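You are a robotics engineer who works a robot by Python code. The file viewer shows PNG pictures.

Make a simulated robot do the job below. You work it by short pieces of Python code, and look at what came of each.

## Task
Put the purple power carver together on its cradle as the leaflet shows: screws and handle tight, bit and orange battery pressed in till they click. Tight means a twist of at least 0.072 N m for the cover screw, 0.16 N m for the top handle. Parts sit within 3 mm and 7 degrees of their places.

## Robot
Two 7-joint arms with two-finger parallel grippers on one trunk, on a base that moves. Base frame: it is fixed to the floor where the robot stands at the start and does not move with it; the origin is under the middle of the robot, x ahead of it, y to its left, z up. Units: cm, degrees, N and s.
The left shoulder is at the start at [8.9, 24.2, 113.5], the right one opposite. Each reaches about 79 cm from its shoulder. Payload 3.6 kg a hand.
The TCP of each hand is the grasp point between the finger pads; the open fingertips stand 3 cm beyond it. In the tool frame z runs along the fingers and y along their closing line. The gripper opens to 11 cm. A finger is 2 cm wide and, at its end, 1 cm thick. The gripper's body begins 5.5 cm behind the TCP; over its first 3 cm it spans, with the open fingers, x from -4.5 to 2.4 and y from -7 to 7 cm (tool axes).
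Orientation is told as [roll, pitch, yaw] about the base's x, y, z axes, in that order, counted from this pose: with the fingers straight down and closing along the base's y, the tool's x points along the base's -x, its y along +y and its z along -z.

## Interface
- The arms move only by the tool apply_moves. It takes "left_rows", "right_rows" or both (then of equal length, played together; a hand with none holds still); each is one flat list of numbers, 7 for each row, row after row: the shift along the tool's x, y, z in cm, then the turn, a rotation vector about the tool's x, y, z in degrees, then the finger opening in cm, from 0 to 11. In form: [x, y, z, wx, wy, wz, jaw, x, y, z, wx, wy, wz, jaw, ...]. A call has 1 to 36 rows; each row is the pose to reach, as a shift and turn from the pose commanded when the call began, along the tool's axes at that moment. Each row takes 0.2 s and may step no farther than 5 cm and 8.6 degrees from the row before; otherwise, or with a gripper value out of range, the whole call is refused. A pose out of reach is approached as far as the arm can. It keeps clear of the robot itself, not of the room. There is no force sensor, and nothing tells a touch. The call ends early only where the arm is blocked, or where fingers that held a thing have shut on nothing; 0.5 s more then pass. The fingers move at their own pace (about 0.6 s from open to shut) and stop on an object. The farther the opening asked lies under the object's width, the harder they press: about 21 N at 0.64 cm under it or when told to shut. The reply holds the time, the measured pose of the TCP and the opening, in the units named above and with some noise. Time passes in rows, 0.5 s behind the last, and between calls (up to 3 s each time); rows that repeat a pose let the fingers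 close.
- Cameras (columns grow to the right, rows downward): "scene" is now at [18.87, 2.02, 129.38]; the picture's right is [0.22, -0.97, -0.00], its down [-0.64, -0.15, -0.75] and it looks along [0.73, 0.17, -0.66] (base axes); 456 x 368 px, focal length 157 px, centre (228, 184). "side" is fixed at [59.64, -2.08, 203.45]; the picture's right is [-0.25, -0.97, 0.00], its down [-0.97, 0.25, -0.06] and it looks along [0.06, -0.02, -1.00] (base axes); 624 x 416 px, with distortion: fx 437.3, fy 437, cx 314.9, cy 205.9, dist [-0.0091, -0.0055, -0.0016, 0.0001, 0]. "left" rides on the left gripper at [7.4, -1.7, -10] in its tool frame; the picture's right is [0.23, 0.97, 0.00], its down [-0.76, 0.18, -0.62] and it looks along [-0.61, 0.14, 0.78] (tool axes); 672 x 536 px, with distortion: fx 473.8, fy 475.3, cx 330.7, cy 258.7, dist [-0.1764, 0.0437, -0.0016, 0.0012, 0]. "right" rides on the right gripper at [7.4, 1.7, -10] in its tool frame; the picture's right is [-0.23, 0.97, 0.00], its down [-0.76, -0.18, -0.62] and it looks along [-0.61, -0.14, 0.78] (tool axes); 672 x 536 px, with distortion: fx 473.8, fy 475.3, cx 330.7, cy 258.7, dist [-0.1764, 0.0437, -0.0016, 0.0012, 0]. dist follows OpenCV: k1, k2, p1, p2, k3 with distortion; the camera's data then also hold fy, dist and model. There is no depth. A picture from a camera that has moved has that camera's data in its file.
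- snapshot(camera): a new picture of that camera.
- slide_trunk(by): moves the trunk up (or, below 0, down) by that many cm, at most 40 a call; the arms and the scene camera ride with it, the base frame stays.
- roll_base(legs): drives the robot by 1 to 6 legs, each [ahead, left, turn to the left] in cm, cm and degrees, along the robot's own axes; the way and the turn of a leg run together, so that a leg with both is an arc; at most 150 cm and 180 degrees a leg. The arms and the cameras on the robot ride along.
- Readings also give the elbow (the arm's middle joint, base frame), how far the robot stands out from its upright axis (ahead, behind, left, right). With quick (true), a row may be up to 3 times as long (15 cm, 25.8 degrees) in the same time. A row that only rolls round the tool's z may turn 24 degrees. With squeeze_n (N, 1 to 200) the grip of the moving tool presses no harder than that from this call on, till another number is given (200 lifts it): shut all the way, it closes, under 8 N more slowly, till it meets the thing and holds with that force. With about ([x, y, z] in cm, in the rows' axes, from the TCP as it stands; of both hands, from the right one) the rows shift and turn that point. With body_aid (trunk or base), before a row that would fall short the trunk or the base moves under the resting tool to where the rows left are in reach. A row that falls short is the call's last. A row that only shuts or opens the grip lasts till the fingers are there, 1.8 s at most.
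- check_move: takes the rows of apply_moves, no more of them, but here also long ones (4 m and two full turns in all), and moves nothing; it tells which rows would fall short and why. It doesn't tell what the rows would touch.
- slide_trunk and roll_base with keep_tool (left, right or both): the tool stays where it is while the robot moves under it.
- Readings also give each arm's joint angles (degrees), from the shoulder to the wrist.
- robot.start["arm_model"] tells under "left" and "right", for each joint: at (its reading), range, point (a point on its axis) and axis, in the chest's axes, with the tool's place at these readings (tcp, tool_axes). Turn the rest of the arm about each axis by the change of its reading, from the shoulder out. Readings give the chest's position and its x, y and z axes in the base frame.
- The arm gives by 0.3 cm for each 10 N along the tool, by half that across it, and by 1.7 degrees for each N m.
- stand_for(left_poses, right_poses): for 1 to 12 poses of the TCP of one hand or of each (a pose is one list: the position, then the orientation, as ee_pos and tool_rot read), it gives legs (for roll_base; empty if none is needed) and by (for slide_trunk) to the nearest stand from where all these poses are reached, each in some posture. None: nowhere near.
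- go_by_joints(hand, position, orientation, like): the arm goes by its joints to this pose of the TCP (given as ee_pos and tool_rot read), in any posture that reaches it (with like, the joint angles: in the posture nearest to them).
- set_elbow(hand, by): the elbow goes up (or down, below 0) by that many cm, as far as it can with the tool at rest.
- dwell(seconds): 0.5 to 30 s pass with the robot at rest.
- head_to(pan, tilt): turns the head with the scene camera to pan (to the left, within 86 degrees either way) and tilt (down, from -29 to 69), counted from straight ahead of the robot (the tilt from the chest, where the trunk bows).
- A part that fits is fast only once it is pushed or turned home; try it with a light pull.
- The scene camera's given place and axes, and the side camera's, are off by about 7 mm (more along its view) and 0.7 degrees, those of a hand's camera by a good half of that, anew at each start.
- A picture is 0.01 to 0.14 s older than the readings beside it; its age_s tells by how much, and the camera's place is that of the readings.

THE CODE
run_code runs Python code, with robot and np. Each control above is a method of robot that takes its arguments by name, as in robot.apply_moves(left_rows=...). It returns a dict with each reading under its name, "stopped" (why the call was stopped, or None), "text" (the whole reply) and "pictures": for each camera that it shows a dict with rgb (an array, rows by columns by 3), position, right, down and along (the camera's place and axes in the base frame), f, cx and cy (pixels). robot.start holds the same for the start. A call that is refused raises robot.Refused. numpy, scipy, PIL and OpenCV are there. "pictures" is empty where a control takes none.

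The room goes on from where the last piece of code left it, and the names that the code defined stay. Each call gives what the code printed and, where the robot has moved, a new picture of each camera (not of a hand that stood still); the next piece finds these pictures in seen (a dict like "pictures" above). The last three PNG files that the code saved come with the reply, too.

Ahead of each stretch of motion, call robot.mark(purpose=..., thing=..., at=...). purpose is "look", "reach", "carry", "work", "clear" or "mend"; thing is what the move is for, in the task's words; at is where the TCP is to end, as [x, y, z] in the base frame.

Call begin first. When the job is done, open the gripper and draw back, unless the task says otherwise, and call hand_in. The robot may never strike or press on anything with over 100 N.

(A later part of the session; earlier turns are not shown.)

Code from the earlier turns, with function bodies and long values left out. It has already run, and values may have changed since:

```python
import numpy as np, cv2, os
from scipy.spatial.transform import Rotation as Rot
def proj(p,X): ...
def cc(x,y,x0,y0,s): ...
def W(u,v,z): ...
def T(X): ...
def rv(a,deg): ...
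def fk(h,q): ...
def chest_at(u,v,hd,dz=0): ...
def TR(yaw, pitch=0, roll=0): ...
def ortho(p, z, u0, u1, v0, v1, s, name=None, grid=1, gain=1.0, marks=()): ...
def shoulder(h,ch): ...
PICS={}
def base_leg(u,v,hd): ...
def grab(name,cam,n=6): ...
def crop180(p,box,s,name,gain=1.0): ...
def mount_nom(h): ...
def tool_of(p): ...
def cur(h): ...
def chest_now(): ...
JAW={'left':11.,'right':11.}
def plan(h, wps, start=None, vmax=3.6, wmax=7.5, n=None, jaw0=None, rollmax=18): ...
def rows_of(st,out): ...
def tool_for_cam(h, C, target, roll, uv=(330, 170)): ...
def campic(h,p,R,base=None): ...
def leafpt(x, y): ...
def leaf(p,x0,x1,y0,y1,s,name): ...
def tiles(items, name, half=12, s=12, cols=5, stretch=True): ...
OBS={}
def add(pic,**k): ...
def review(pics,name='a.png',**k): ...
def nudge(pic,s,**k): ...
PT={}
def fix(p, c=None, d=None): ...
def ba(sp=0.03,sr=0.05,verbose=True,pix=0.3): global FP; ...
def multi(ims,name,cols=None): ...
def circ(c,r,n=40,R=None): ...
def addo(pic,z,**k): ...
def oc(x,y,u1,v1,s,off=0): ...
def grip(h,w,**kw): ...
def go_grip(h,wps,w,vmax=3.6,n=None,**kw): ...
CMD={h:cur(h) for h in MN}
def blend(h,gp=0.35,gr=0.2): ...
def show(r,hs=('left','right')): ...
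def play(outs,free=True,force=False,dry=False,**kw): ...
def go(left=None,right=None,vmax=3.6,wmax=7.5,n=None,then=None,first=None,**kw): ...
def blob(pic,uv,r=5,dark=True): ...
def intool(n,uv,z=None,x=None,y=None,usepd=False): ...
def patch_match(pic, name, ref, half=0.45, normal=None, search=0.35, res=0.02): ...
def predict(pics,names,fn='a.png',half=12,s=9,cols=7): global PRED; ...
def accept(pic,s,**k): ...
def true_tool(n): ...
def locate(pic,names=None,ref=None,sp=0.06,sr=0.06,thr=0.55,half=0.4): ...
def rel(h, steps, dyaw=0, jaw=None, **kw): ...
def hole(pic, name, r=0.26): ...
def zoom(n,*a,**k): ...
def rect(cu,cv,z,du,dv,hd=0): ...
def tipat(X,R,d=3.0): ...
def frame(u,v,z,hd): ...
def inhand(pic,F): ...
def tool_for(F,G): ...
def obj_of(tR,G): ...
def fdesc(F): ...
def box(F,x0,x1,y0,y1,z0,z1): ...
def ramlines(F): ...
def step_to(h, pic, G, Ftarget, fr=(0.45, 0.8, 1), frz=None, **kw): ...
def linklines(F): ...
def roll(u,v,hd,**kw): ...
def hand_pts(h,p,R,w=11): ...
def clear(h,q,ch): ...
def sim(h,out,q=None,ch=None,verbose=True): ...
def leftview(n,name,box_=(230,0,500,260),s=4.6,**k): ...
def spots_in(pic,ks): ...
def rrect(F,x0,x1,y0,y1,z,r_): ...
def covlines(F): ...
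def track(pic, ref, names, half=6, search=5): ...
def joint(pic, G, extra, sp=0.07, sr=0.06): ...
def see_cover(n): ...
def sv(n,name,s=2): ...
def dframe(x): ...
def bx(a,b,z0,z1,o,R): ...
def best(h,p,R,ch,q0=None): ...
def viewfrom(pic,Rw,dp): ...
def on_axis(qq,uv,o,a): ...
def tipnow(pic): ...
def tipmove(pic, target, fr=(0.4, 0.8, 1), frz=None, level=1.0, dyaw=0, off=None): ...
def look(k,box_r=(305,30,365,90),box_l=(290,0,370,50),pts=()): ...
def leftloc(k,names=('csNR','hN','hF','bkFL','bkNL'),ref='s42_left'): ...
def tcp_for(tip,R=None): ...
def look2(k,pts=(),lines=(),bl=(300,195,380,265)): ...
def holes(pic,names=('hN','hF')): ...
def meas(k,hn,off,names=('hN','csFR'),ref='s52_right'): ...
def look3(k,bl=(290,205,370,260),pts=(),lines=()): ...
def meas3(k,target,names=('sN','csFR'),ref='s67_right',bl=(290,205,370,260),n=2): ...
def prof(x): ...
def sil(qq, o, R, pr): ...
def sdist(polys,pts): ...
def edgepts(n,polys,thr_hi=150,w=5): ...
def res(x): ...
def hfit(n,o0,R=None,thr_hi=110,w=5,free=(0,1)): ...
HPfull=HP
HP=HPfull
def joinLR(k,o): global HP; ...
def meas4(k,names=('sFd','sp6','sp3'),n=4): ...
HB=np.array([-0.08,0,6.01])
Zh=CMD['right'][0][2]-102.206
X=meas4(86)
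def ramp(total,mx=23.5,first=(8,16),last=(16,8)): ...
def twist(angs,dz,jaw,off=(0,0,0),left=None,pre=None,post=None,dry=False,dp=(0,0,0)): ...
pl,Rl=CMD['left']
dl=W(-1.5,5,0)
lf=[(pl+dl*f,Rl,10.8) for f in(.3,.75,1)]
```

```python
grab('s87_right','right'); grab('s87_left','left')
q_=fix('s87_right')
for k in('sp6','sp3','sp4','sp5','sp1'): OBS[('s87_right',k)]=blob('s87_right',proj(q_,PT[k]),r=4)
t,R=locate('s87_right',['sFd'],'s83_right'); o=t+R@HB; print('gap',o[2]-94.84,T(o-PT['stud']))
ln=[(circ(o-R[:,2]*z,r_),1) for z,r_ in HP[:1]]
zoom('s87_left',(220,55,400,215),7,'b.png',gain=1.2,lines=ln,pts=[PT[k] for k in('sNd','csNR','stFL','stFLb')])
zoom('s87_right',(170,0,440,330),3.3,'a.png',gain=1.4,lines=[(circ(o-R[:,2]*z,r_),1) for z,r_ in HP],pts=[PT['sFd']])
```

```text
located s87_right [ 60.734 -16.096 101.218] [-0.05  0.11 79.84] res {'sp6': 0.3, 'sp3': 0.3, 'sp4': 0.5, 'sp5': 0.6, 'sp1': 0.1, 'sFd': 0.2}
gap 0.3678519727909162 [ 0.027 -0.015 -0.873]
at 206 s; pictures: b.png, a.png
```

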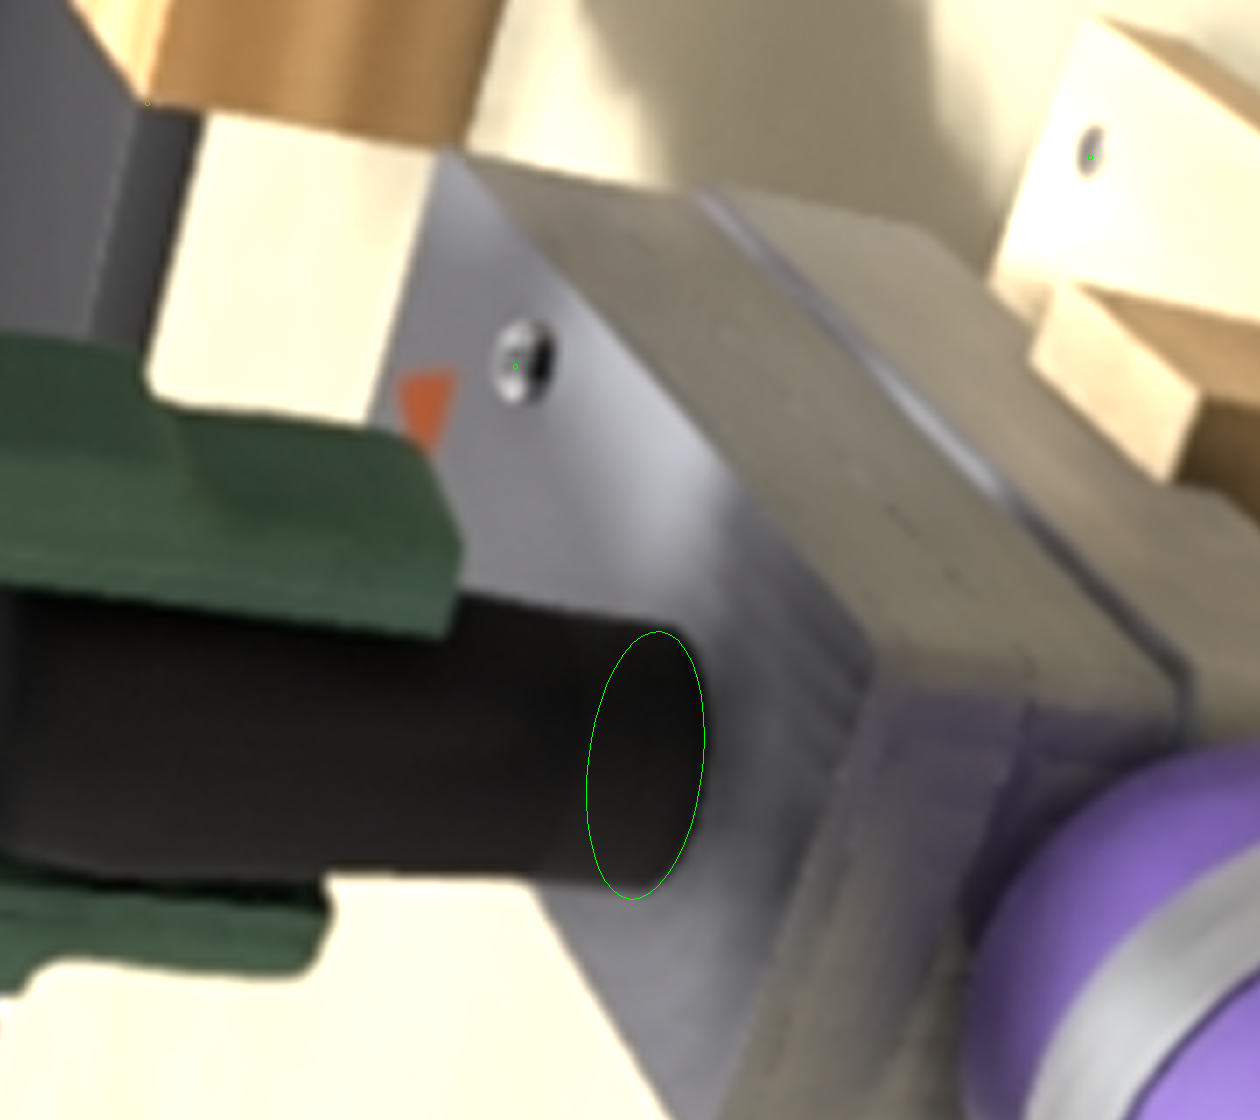

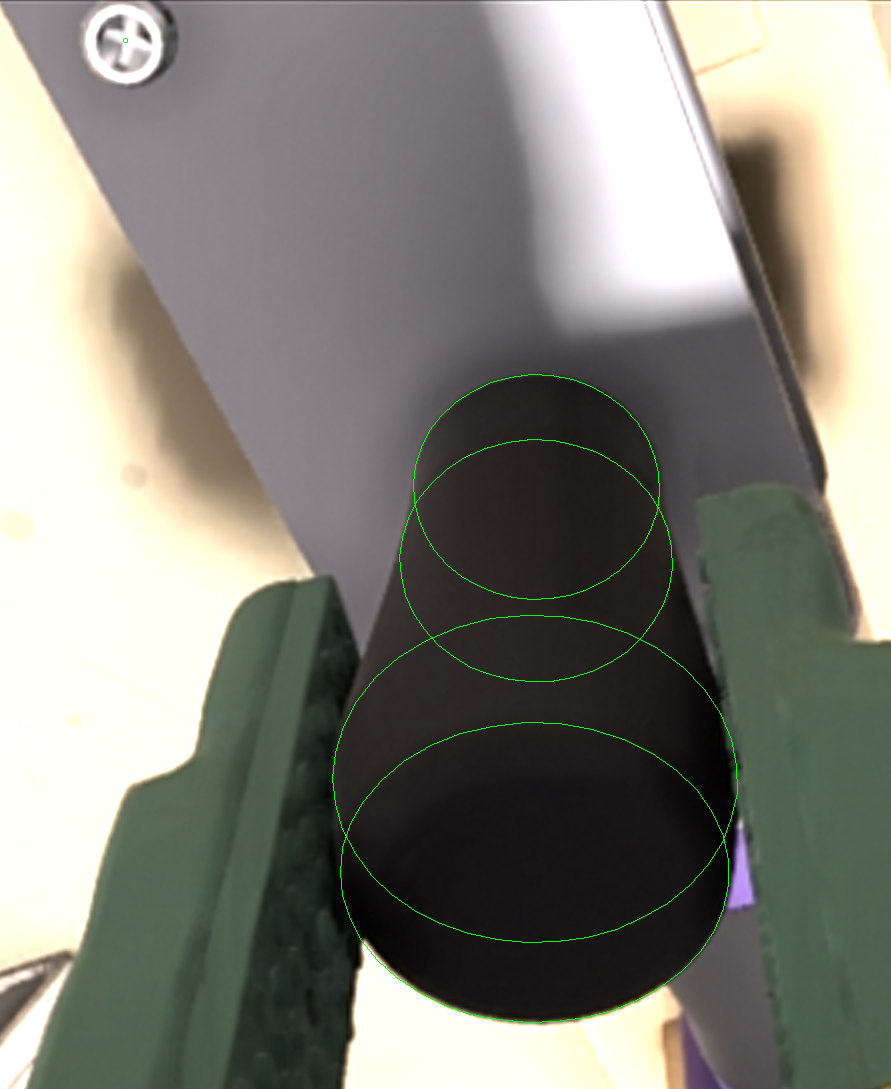

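```python
add('s87_left',csNR=cc(1092,151,220,55,7),sNd=cc(513,363,220,55,7),stFL=cc(149,101,220,55,7)); locate('s87_left')
def hgap(k,n=3):
    global HP
    if 's%d_left'%k not in PICS: grab('s%d_left'%k,'left',n); leftloc(k,('csNR','stFL'),'s87_left')
    HP=HPfull[:2]; o=np.r_[PT['stud'][:2],95.05]
    for w in(5,2): o=hfit('s%d_left'%k,o,free=(0,2),w=w,thr_hi=70)
    HP=HPfull; print('  gap',round(o[2]-94.84,3),T(o-PT['stud']).round(2))
    zoom('s%d_left'%k,(200,100,360,210),7,'b.png',gain=1.3,lines=[(circ(o,1.37),1),(circ(np.r_[o[:2],94.84],1.37),2)]); return o
hgap(87)
Rk=CMD['right'][1]
twist(ramp(-325),0.1,4.5,pre=4.5,post=0,dp=Rk@[-.08,0,0])
grab('s88_right','right',2); hgap(88)
twist(ramp(330),-0.14,0)
grab('s89_right','right',2); hgap(89)
multi([zoom(n,(230,90,440,330),2.6,None,gain=1.4) for n in('s88_right','s89_right')],'a.png',2)
```

```text
located s87_left [ 53.667   2.946 103.743] [-68.24   5.99  -2.27] res {'csNR': 0.3, 'sNd': 0.4, 'stFL': 0.2}
  hfit 101 rms 0.91 mean -0.43
  hfit 97 rms 0.71 mean -0.35
  gap 0.335 [-0.01 -0.   -0.91]
t 210.6 stopped: None chest [ 23.8 -10.7 125.6]
  right w 3.26 q [ 110.   18. -116.  108. -105.   77. -161.] elb [ 56. -42. 132.]
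   {"right joints allow a turn about the tool's z of": [360.0, -10.0]}
  meas right [ 60.66 -16.08 101.11] [ 0.05 -0.11 45.04] meas-cmd [-0.2  -0.09  0.05] [ 0.11 -0.04  0.04]
  located s88_left [ 53.694   2.955 103.77 ] [-68.23   6.    -2.26] res {'csNR': 0.2, 'stFL': 0.1}
  hfit 124 rms 1.38 mean 0.07
  hfit 110 rms 0.58 mean -0.25
  gap 0.338 [ 0.01 -0.   -0.9 ]
t 214.2 stopped: None chest [ 23.8 -10.7 125.7]
  right w 3.26 q [  76.   22.  -78.  108. -149.  124.  145.] elb [ 55. -44. 116.]
   {"right joints allow a turn about the tool's z of": [40.0, -340.0]}
  meas right [ 60.7  -16.11 101.  ] [ 0.15  0.21 74.85] meas-cmd [-0.15 -0.11  0.07] [-0.17  0.2  -0.15]
  located s89_left [ 53.694   2.947 103.771] [-68.23   6.    -2.27] res {'csNR': 0.2, 'stFL': 0.2}
  hfit 125 rms 1.02 mean -0.53
  hfit 120 rms 0.62 mean -0.4
  gap 0.25 [ 0.    0.   -0.99]
at 214 s; pictures: scene, right, side, b.png, a.png
```

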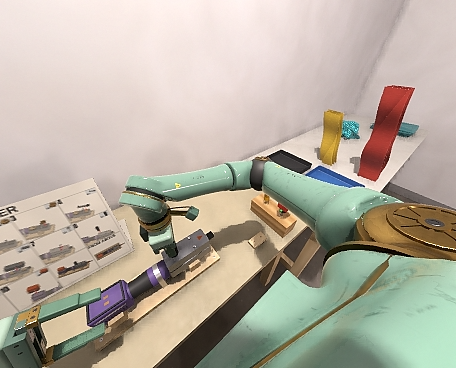

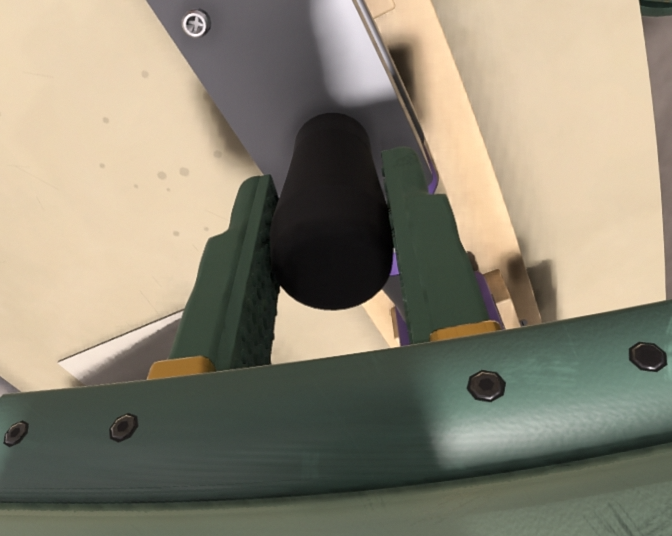

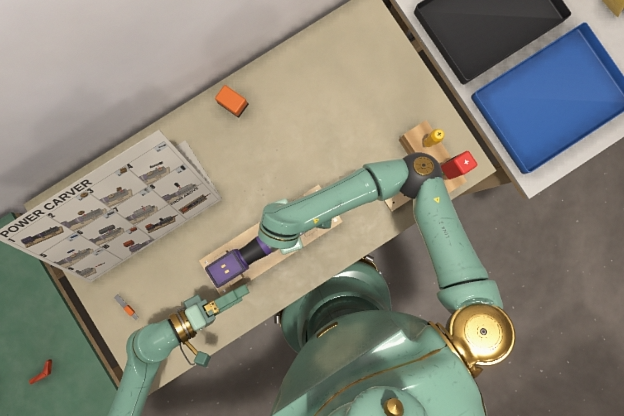

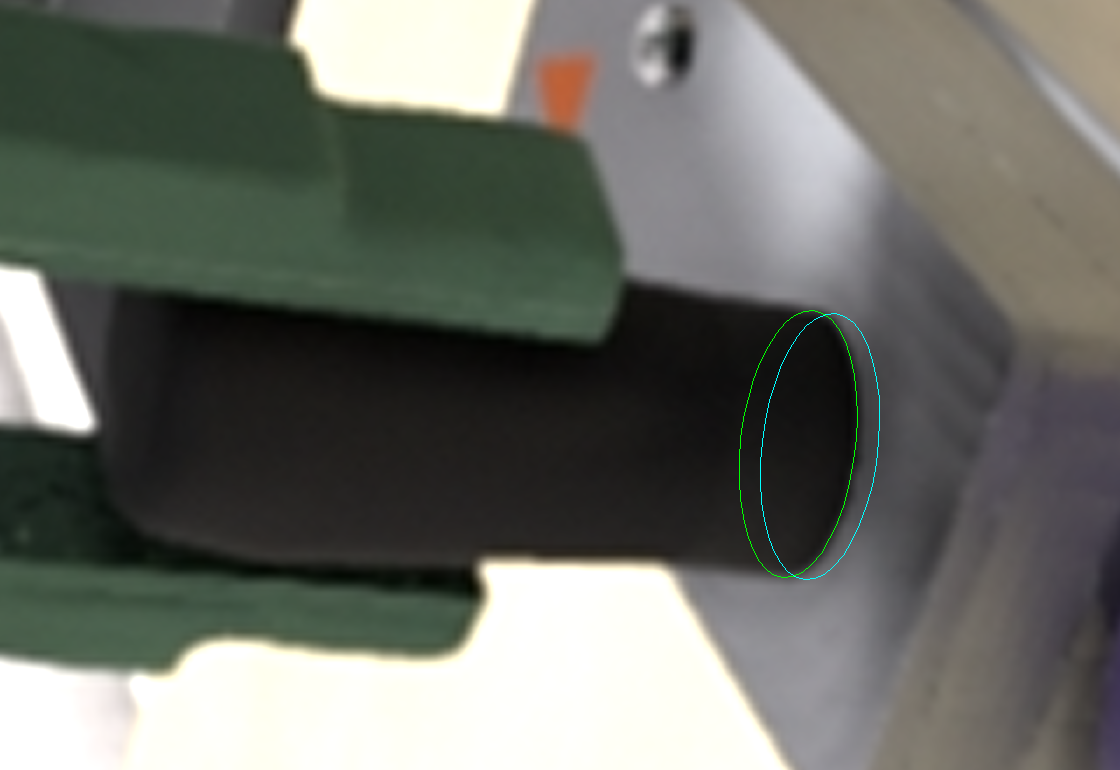

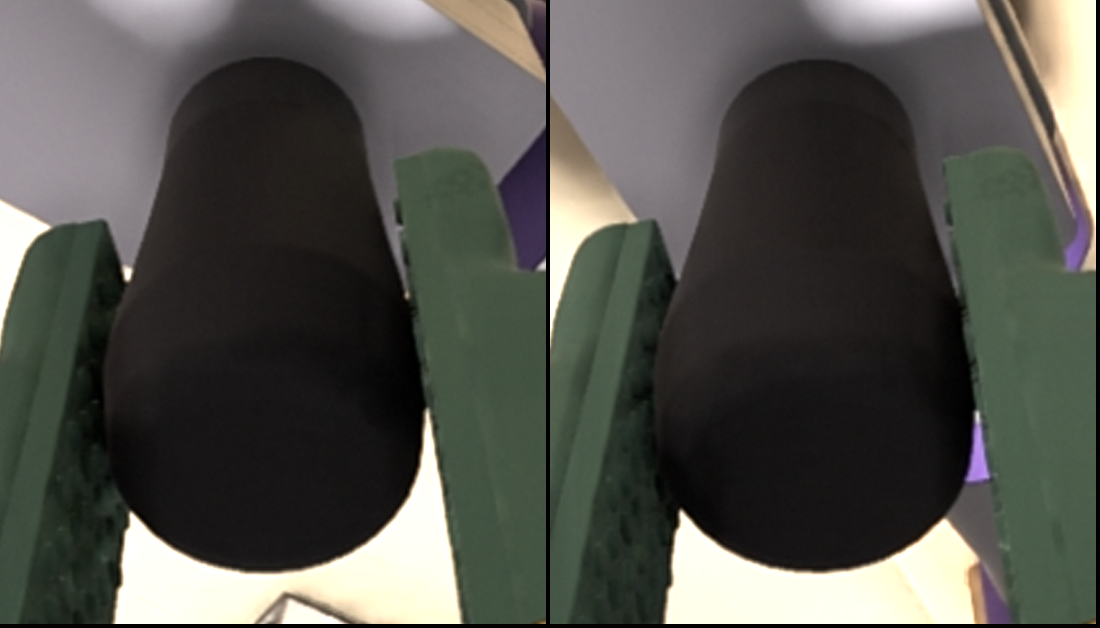

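```python
twist(ramp(-330),0.03,4.5,pre=4.5,post=0,dp=W(-.03,0,0))
twist(ramp(330),-0.13,0)
grab('s90_right','right',2); hgap(90)
```

```text
t 218.7 stopped: None chest [ 23.9 -10.7 125.6]
  right w 3.27 q [ 110.   18. -116.  108. -105.   77. -161.] elb [ 56. -42. 132.]
   {"right joints allow a turn about the tool's z of": [360.0, -10.0]}
  meas right [ 60.62 -16.07 100.98] [ 0.13 -0.03 45.03] meas-cmd [-0.2  -0.07  0.02] [0.11 0.07 0.03]
t 222.3 stopped: None chest [ 23.9 -10.7 125.6]
  right w 3.26 q [  77.   23.  -79.  108. -148.  122.  146.] elb [ 54. -44. 117.]
   {"right joints allow a turn about the tool's z of": [30.0, -340.0]}
  meas right [ 60.62 -16.1  100.88] [-0.02  0.2  74.94] meas-cmd [-0.2  -0.1   0.06] [-0.2   0.04 -0.06]
  located s90_left [ 53.704   2.994 103.768] [-68.24   6.    -2.25] res {'csNR': 0.2, 'stFL': 0.1}
  hfit 153 rms 1.19 mean -0.66
  hfit 151 rms 0.69 mean -0.41
  gap 0.121 [ 0.01  0.   -1.12]
at 222 s; pictures: scene, side, b.png
```

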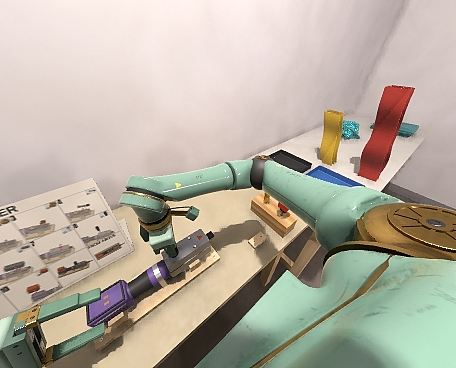

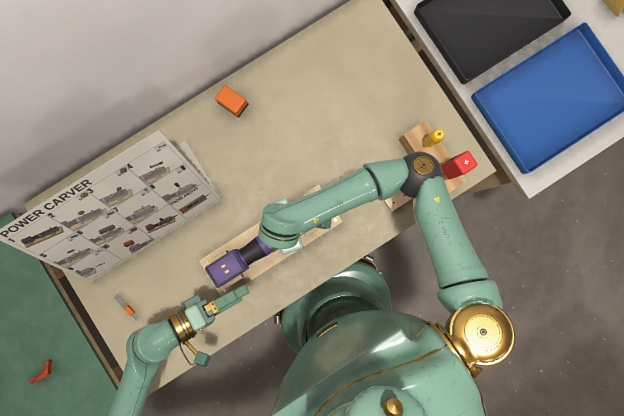

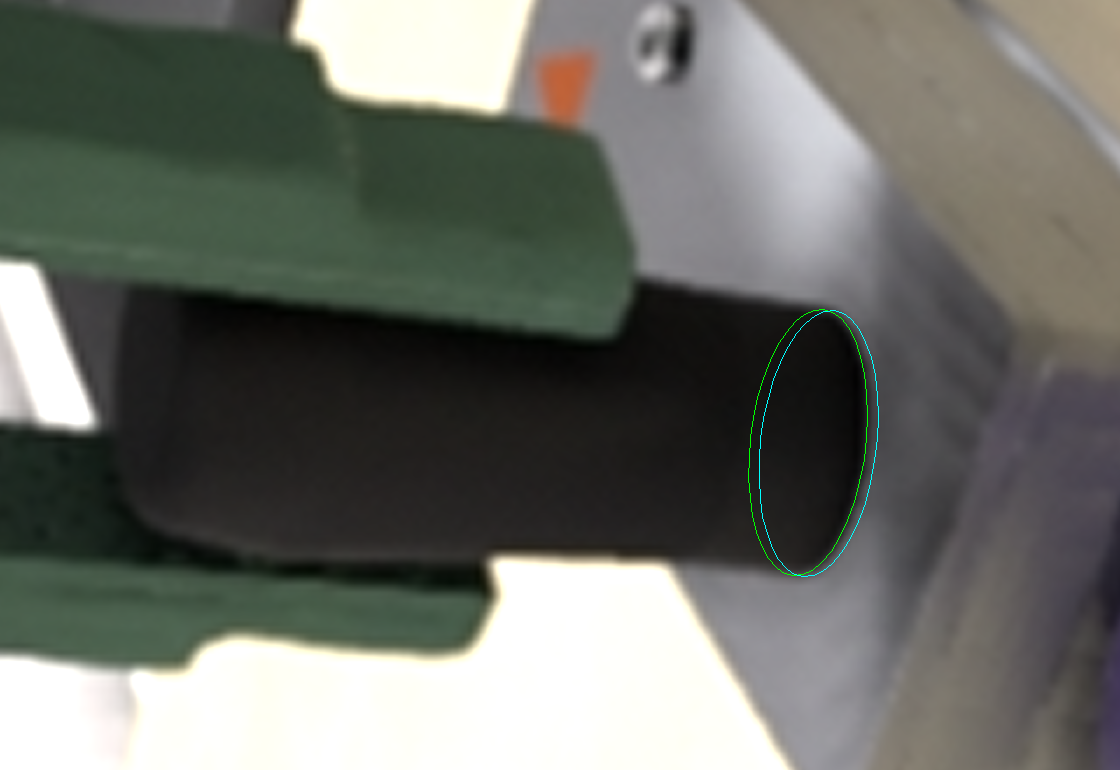

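```python
def lag():
    p,R=cur('right'); return np.degrees(Rot.from_matrix(R@CMD['right'][1].T).as_rotvec())[2]
twist(ramp(-330),0.03,4.5,pre=4.5,post=0)
tot=0
for a in (190,70,70):
    r=twist(ramp(a),-0.13*a/330,0); tot+=a; print('turned',tot,'lag',round(lag(),2))
    if lag()>0.6 or r['stopped']: break
grab('s91_right','right',2); hgap(91)
```

```text
t 227.0 stopped: None chest [ 23.8 -10.7 125.7]
  right w 3.24 q [ 110.   18. -117.  108. -104.   77. -161.] elb [ 56. -42. 132.]
   {"right joints allow a turn about the tool's z of": [360.0, -10.0]}
  meas right [ 60.78 -16.11 100.92] [-0.13  0.05 45.27] meas-cmd [-0.05 -0.11  0.06] [-0.12 -0.06  0.27]
t 229.6 stopped: None chest [ 23.8 -10.8 125.8]
  right w 3.32 q [  94.   23.  -99.  108. -123.   97.   21.] elb [ 56. -44. 125.]
   {"right joints allow a turn about the tool's z of": [170.0, -200.0]}
  meas right [ 60.7  -16.22 100.91] [   0.07    0.13 -144.29] meas-cmd [-0.12 -0.23  0.13] [ 0.02 -0.15  0.71]
turned 190 lag 0.71
  located s91_left [ 53.707   2.957 103.768] [-68.23   6.01  -2.26] res {'csNR': 0.2, 'stFL': 0.1}
  hfit 165 rms 1.49 mean -0.14
  hfit 154 rms 0.61 mean -0.18
  gap 0.074 [ 0.01 -0.   -1.17]
at 230 s; pictures: scene, right, side, b.png
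```

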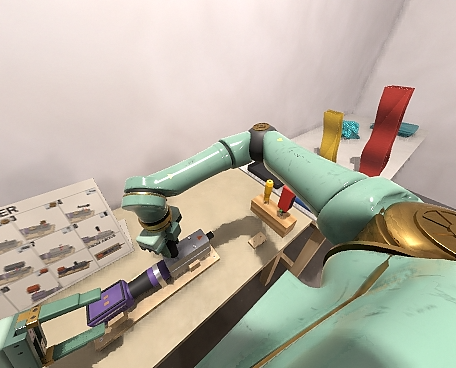

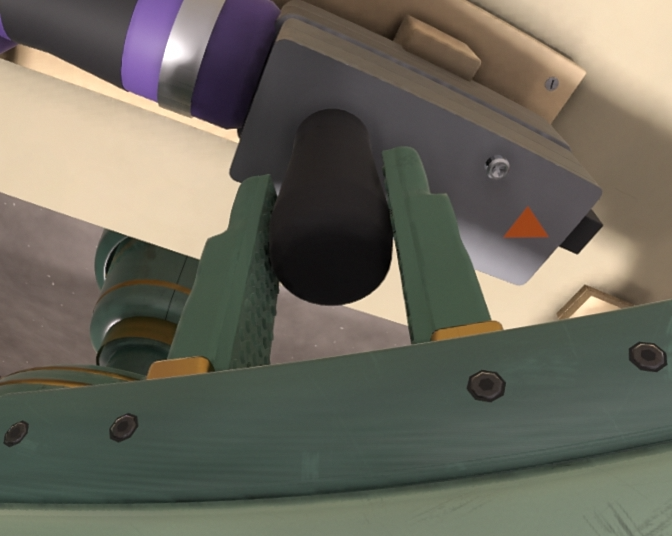

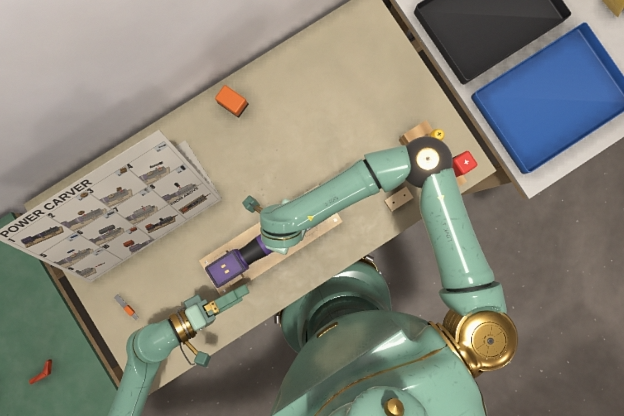

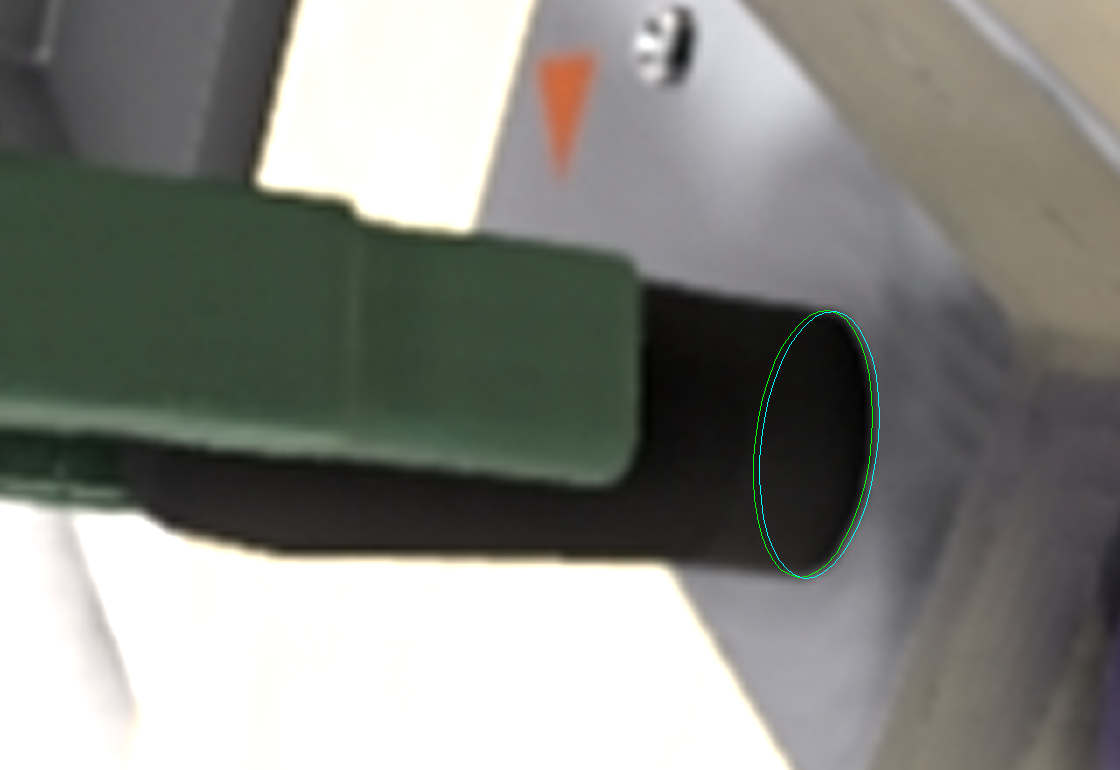

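```python
for i in range(2):
    r=twist(np.cumsum([4,7,7,7]),0,0); print('lag',round(lag(),2),r['right_width'])
grab('s92_right','right',2); hgap(92)
A=[]
for k in (89,90,91,92): A.append(zoom('s%d_left'%k,(285,135,345,195),9,None,gain=1.8))
multi(A,'a.png',2)
```

```text
t 230.7 stopped: None chest [ 23.8 -10.8 125.8]
  right w 3.25 q [  92.   23.  -96.  108. -127.  101.   44.] elb [ 56. -44. 123.]
   {"right joints allow a turn about the tool's z of": [150.0, -220.0]}
  meas right [ 60.53 -15.98 100.91] [   0.24    0.   -169.52] meas-cmd [-0.29  0.02  0.13] [-0.24 -0.05  0.48]
lag 0.48 3.25
t 231.8 stopped: None chest [ 23.8 -10.8 125.8]
  right w 3.3 q [  89.   23.  -93.  108. -130.  105.   67.] elb [ 55. -45. 122.]
   {"right joints allow a turn about the tool's z of": [120.0, -250.0]}
  meas right [ 60.66 -16.07 100.93] [  0.21   0.03 165.57] meas-cmd [-0.16 -0.08  0.15] [-0.21  0.02  0.57]
lag 0.57 3.3
  located s92_left [ 53.674   2.982 103.776] [-68.24   5.99  -2.24] res {'csNR': 0.2, 'stFL': 0.1}
  hfit 155 rms 1.04 mean -0.41
  hfit 153 rms 0.61 mean -0.21
  gap 0.089 [ 0.    0.   -1.15]
at 232 s; pictures: scene, right, side, b.png, a.png
```

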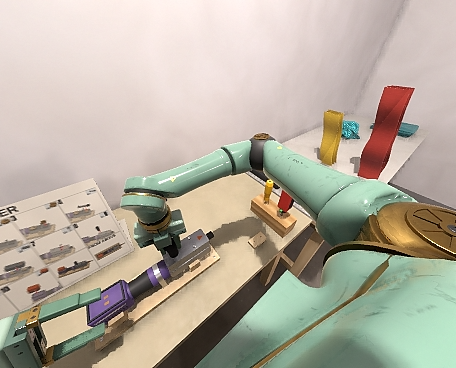

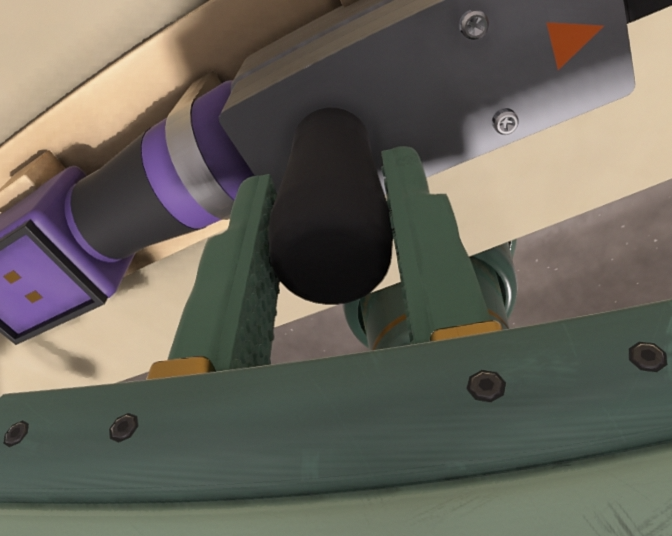

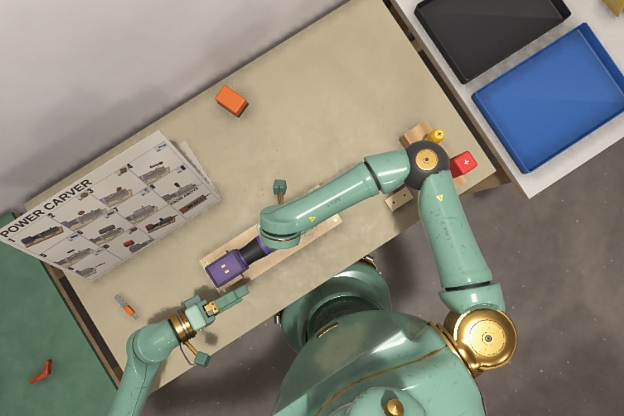

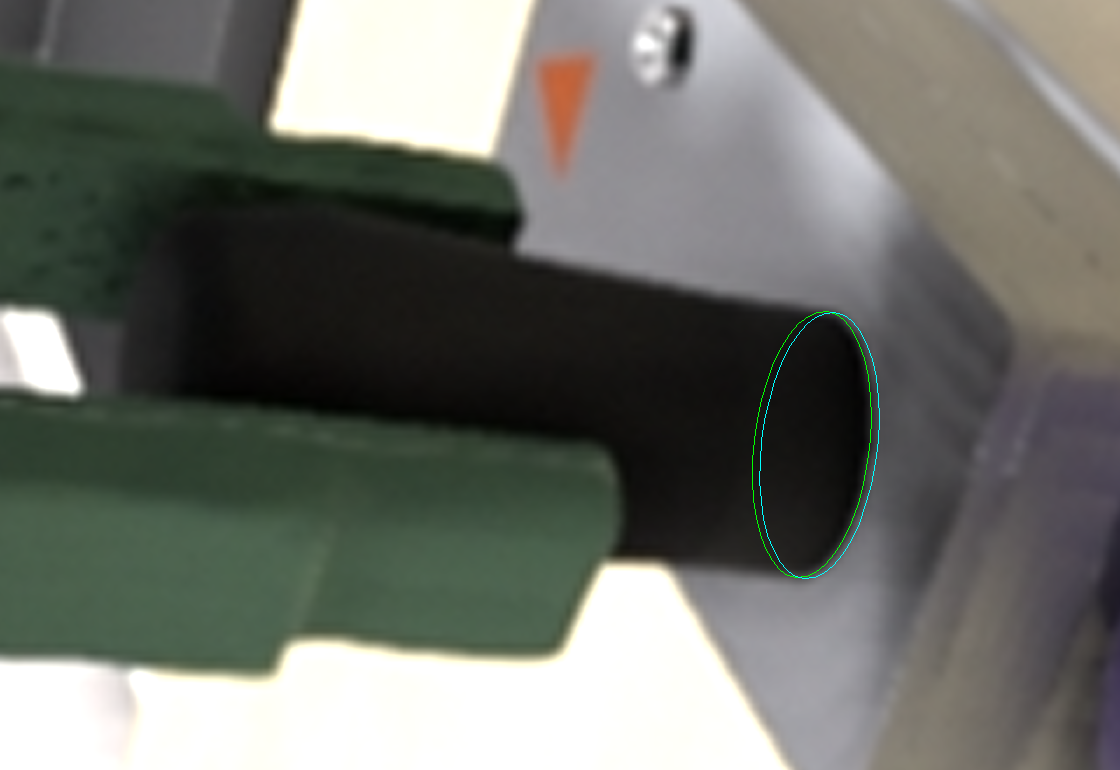

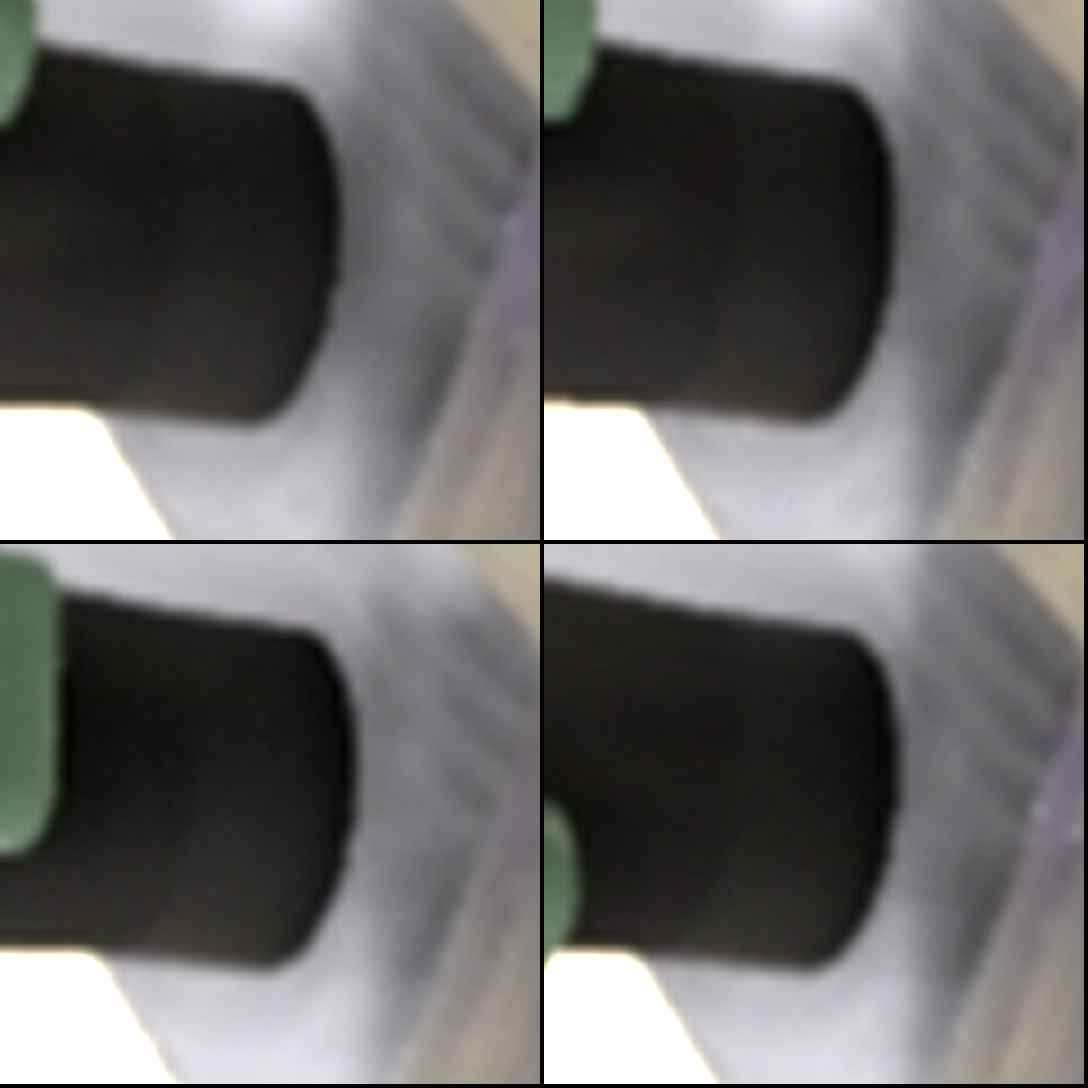

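```python
r=twist(np.cumsum([6,12,16,16,16,12,8,4]),0,0); print('lag',round(lag(),2),r['right_width'])
grab('s93_right','right',2); hgap(93)
```

```text
t 233.7 stopped: None chest [ 23.8 -10.8 125.8]
  right w 3.27 q [  77.   23.  -80.  108. -146.  120.  147.] elb [ 54. -44. 117.]
   {"right joints allow a turn about the tool's z of": [30.0, -340.0]}
  meas right [ 60.74 -15.85 100.95] [-0.14 -0.23 75.38] meas-cmd [-0.08  0.15  0.17] [ 0.19 -0.2   0.38]
lag 0.38 3.27
  located s93_left [ 53.696   2.988 103.774] [-68.24   6.    -2.26] res {'csNR': 0.2, 'stFL': 0.1}
  hfit 162 rms 1.24 mean -0.6
  hfit 159 rms 0.65 mean -0.32
  gap 0.088 [ 0.01 -0.   -1.15]
at 234 s; pictures: scene, right, side, b.png
```

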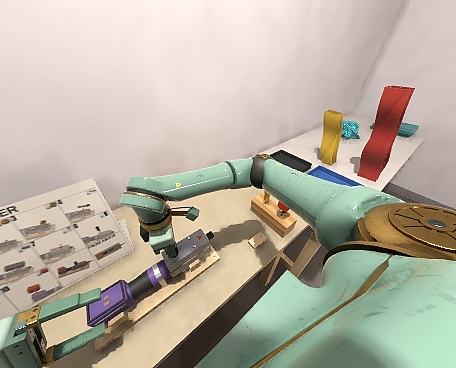

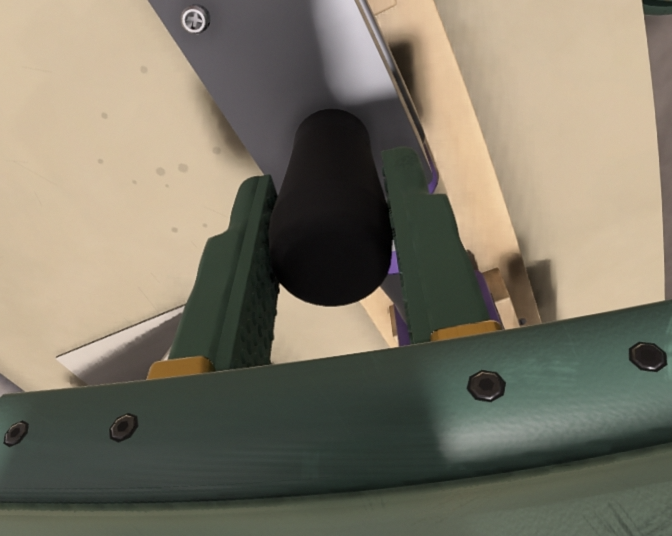

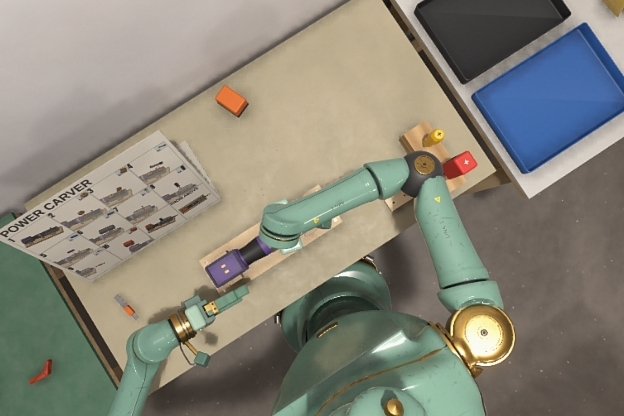

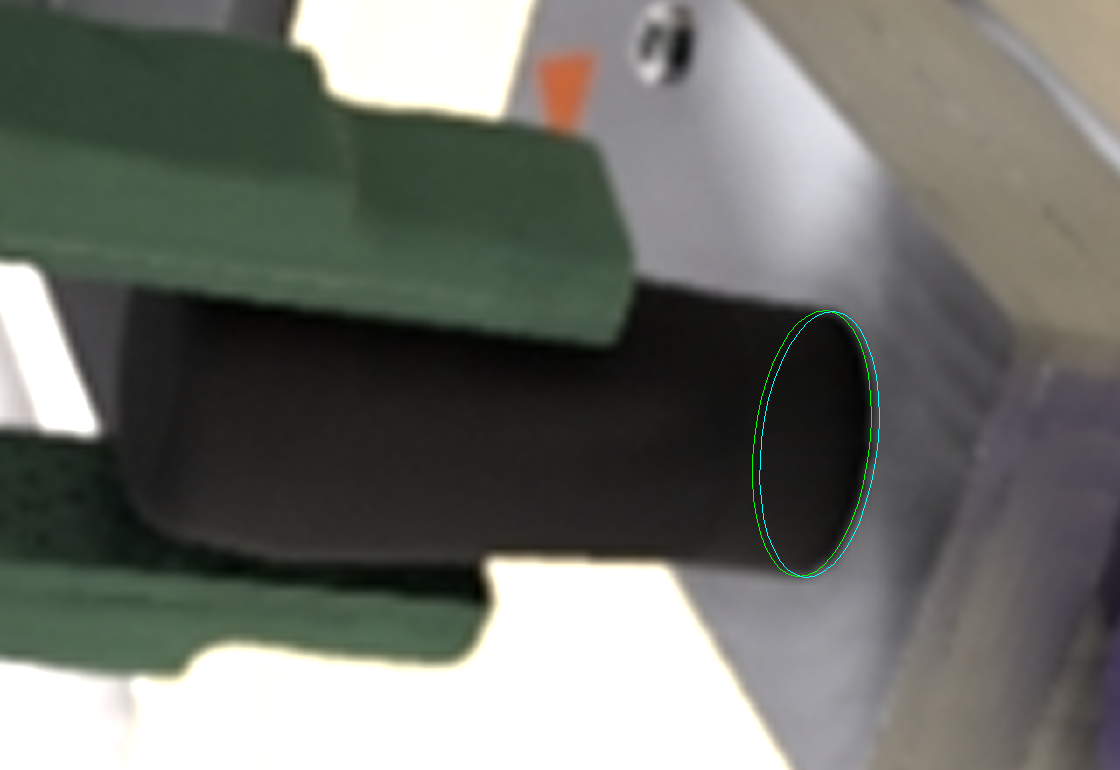

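```python
Bc=W(65.4,32.6,84.5)
for n in PICS:
    if n.endswith('left'):
        qq=fix(n)
        if (Bc-qq['position'])@qq['along']>0:
            uv=proj(qq,Bc)
            if 0<uv[0]<672 and 0<uv[1]<380: print(n,uv.round(),np.linalg.norm(Bc-qq['position']).round(),T(qq['position']).round(1))
uv=proj(fix('s1_left'),Bc).round().astype(int)
zoom('s1_left',(uv[0]-70,uv[1]-70,uv[0]+70,uv[1]+70),7,'a.png')
grab('s93_side','side',10); ortho(fix('s93_side'),84.6,59,73,27,39,70,'b.png',grid=1)
zoom('s2_left',(480,80,630,190),8,None).rotate(180).save('c.png')
```

```text
s0_left [558. 239.] 68.0 [ 27.2   6.  133.7]
s1_left [467. 286.] 69.0 [ 42.3  -9.4 133.8]
s3_left [269. 366.] 33.0 [ 50.3  11.8 104.5]
at 234 s; pictures: a.png, b.png, c.png
```

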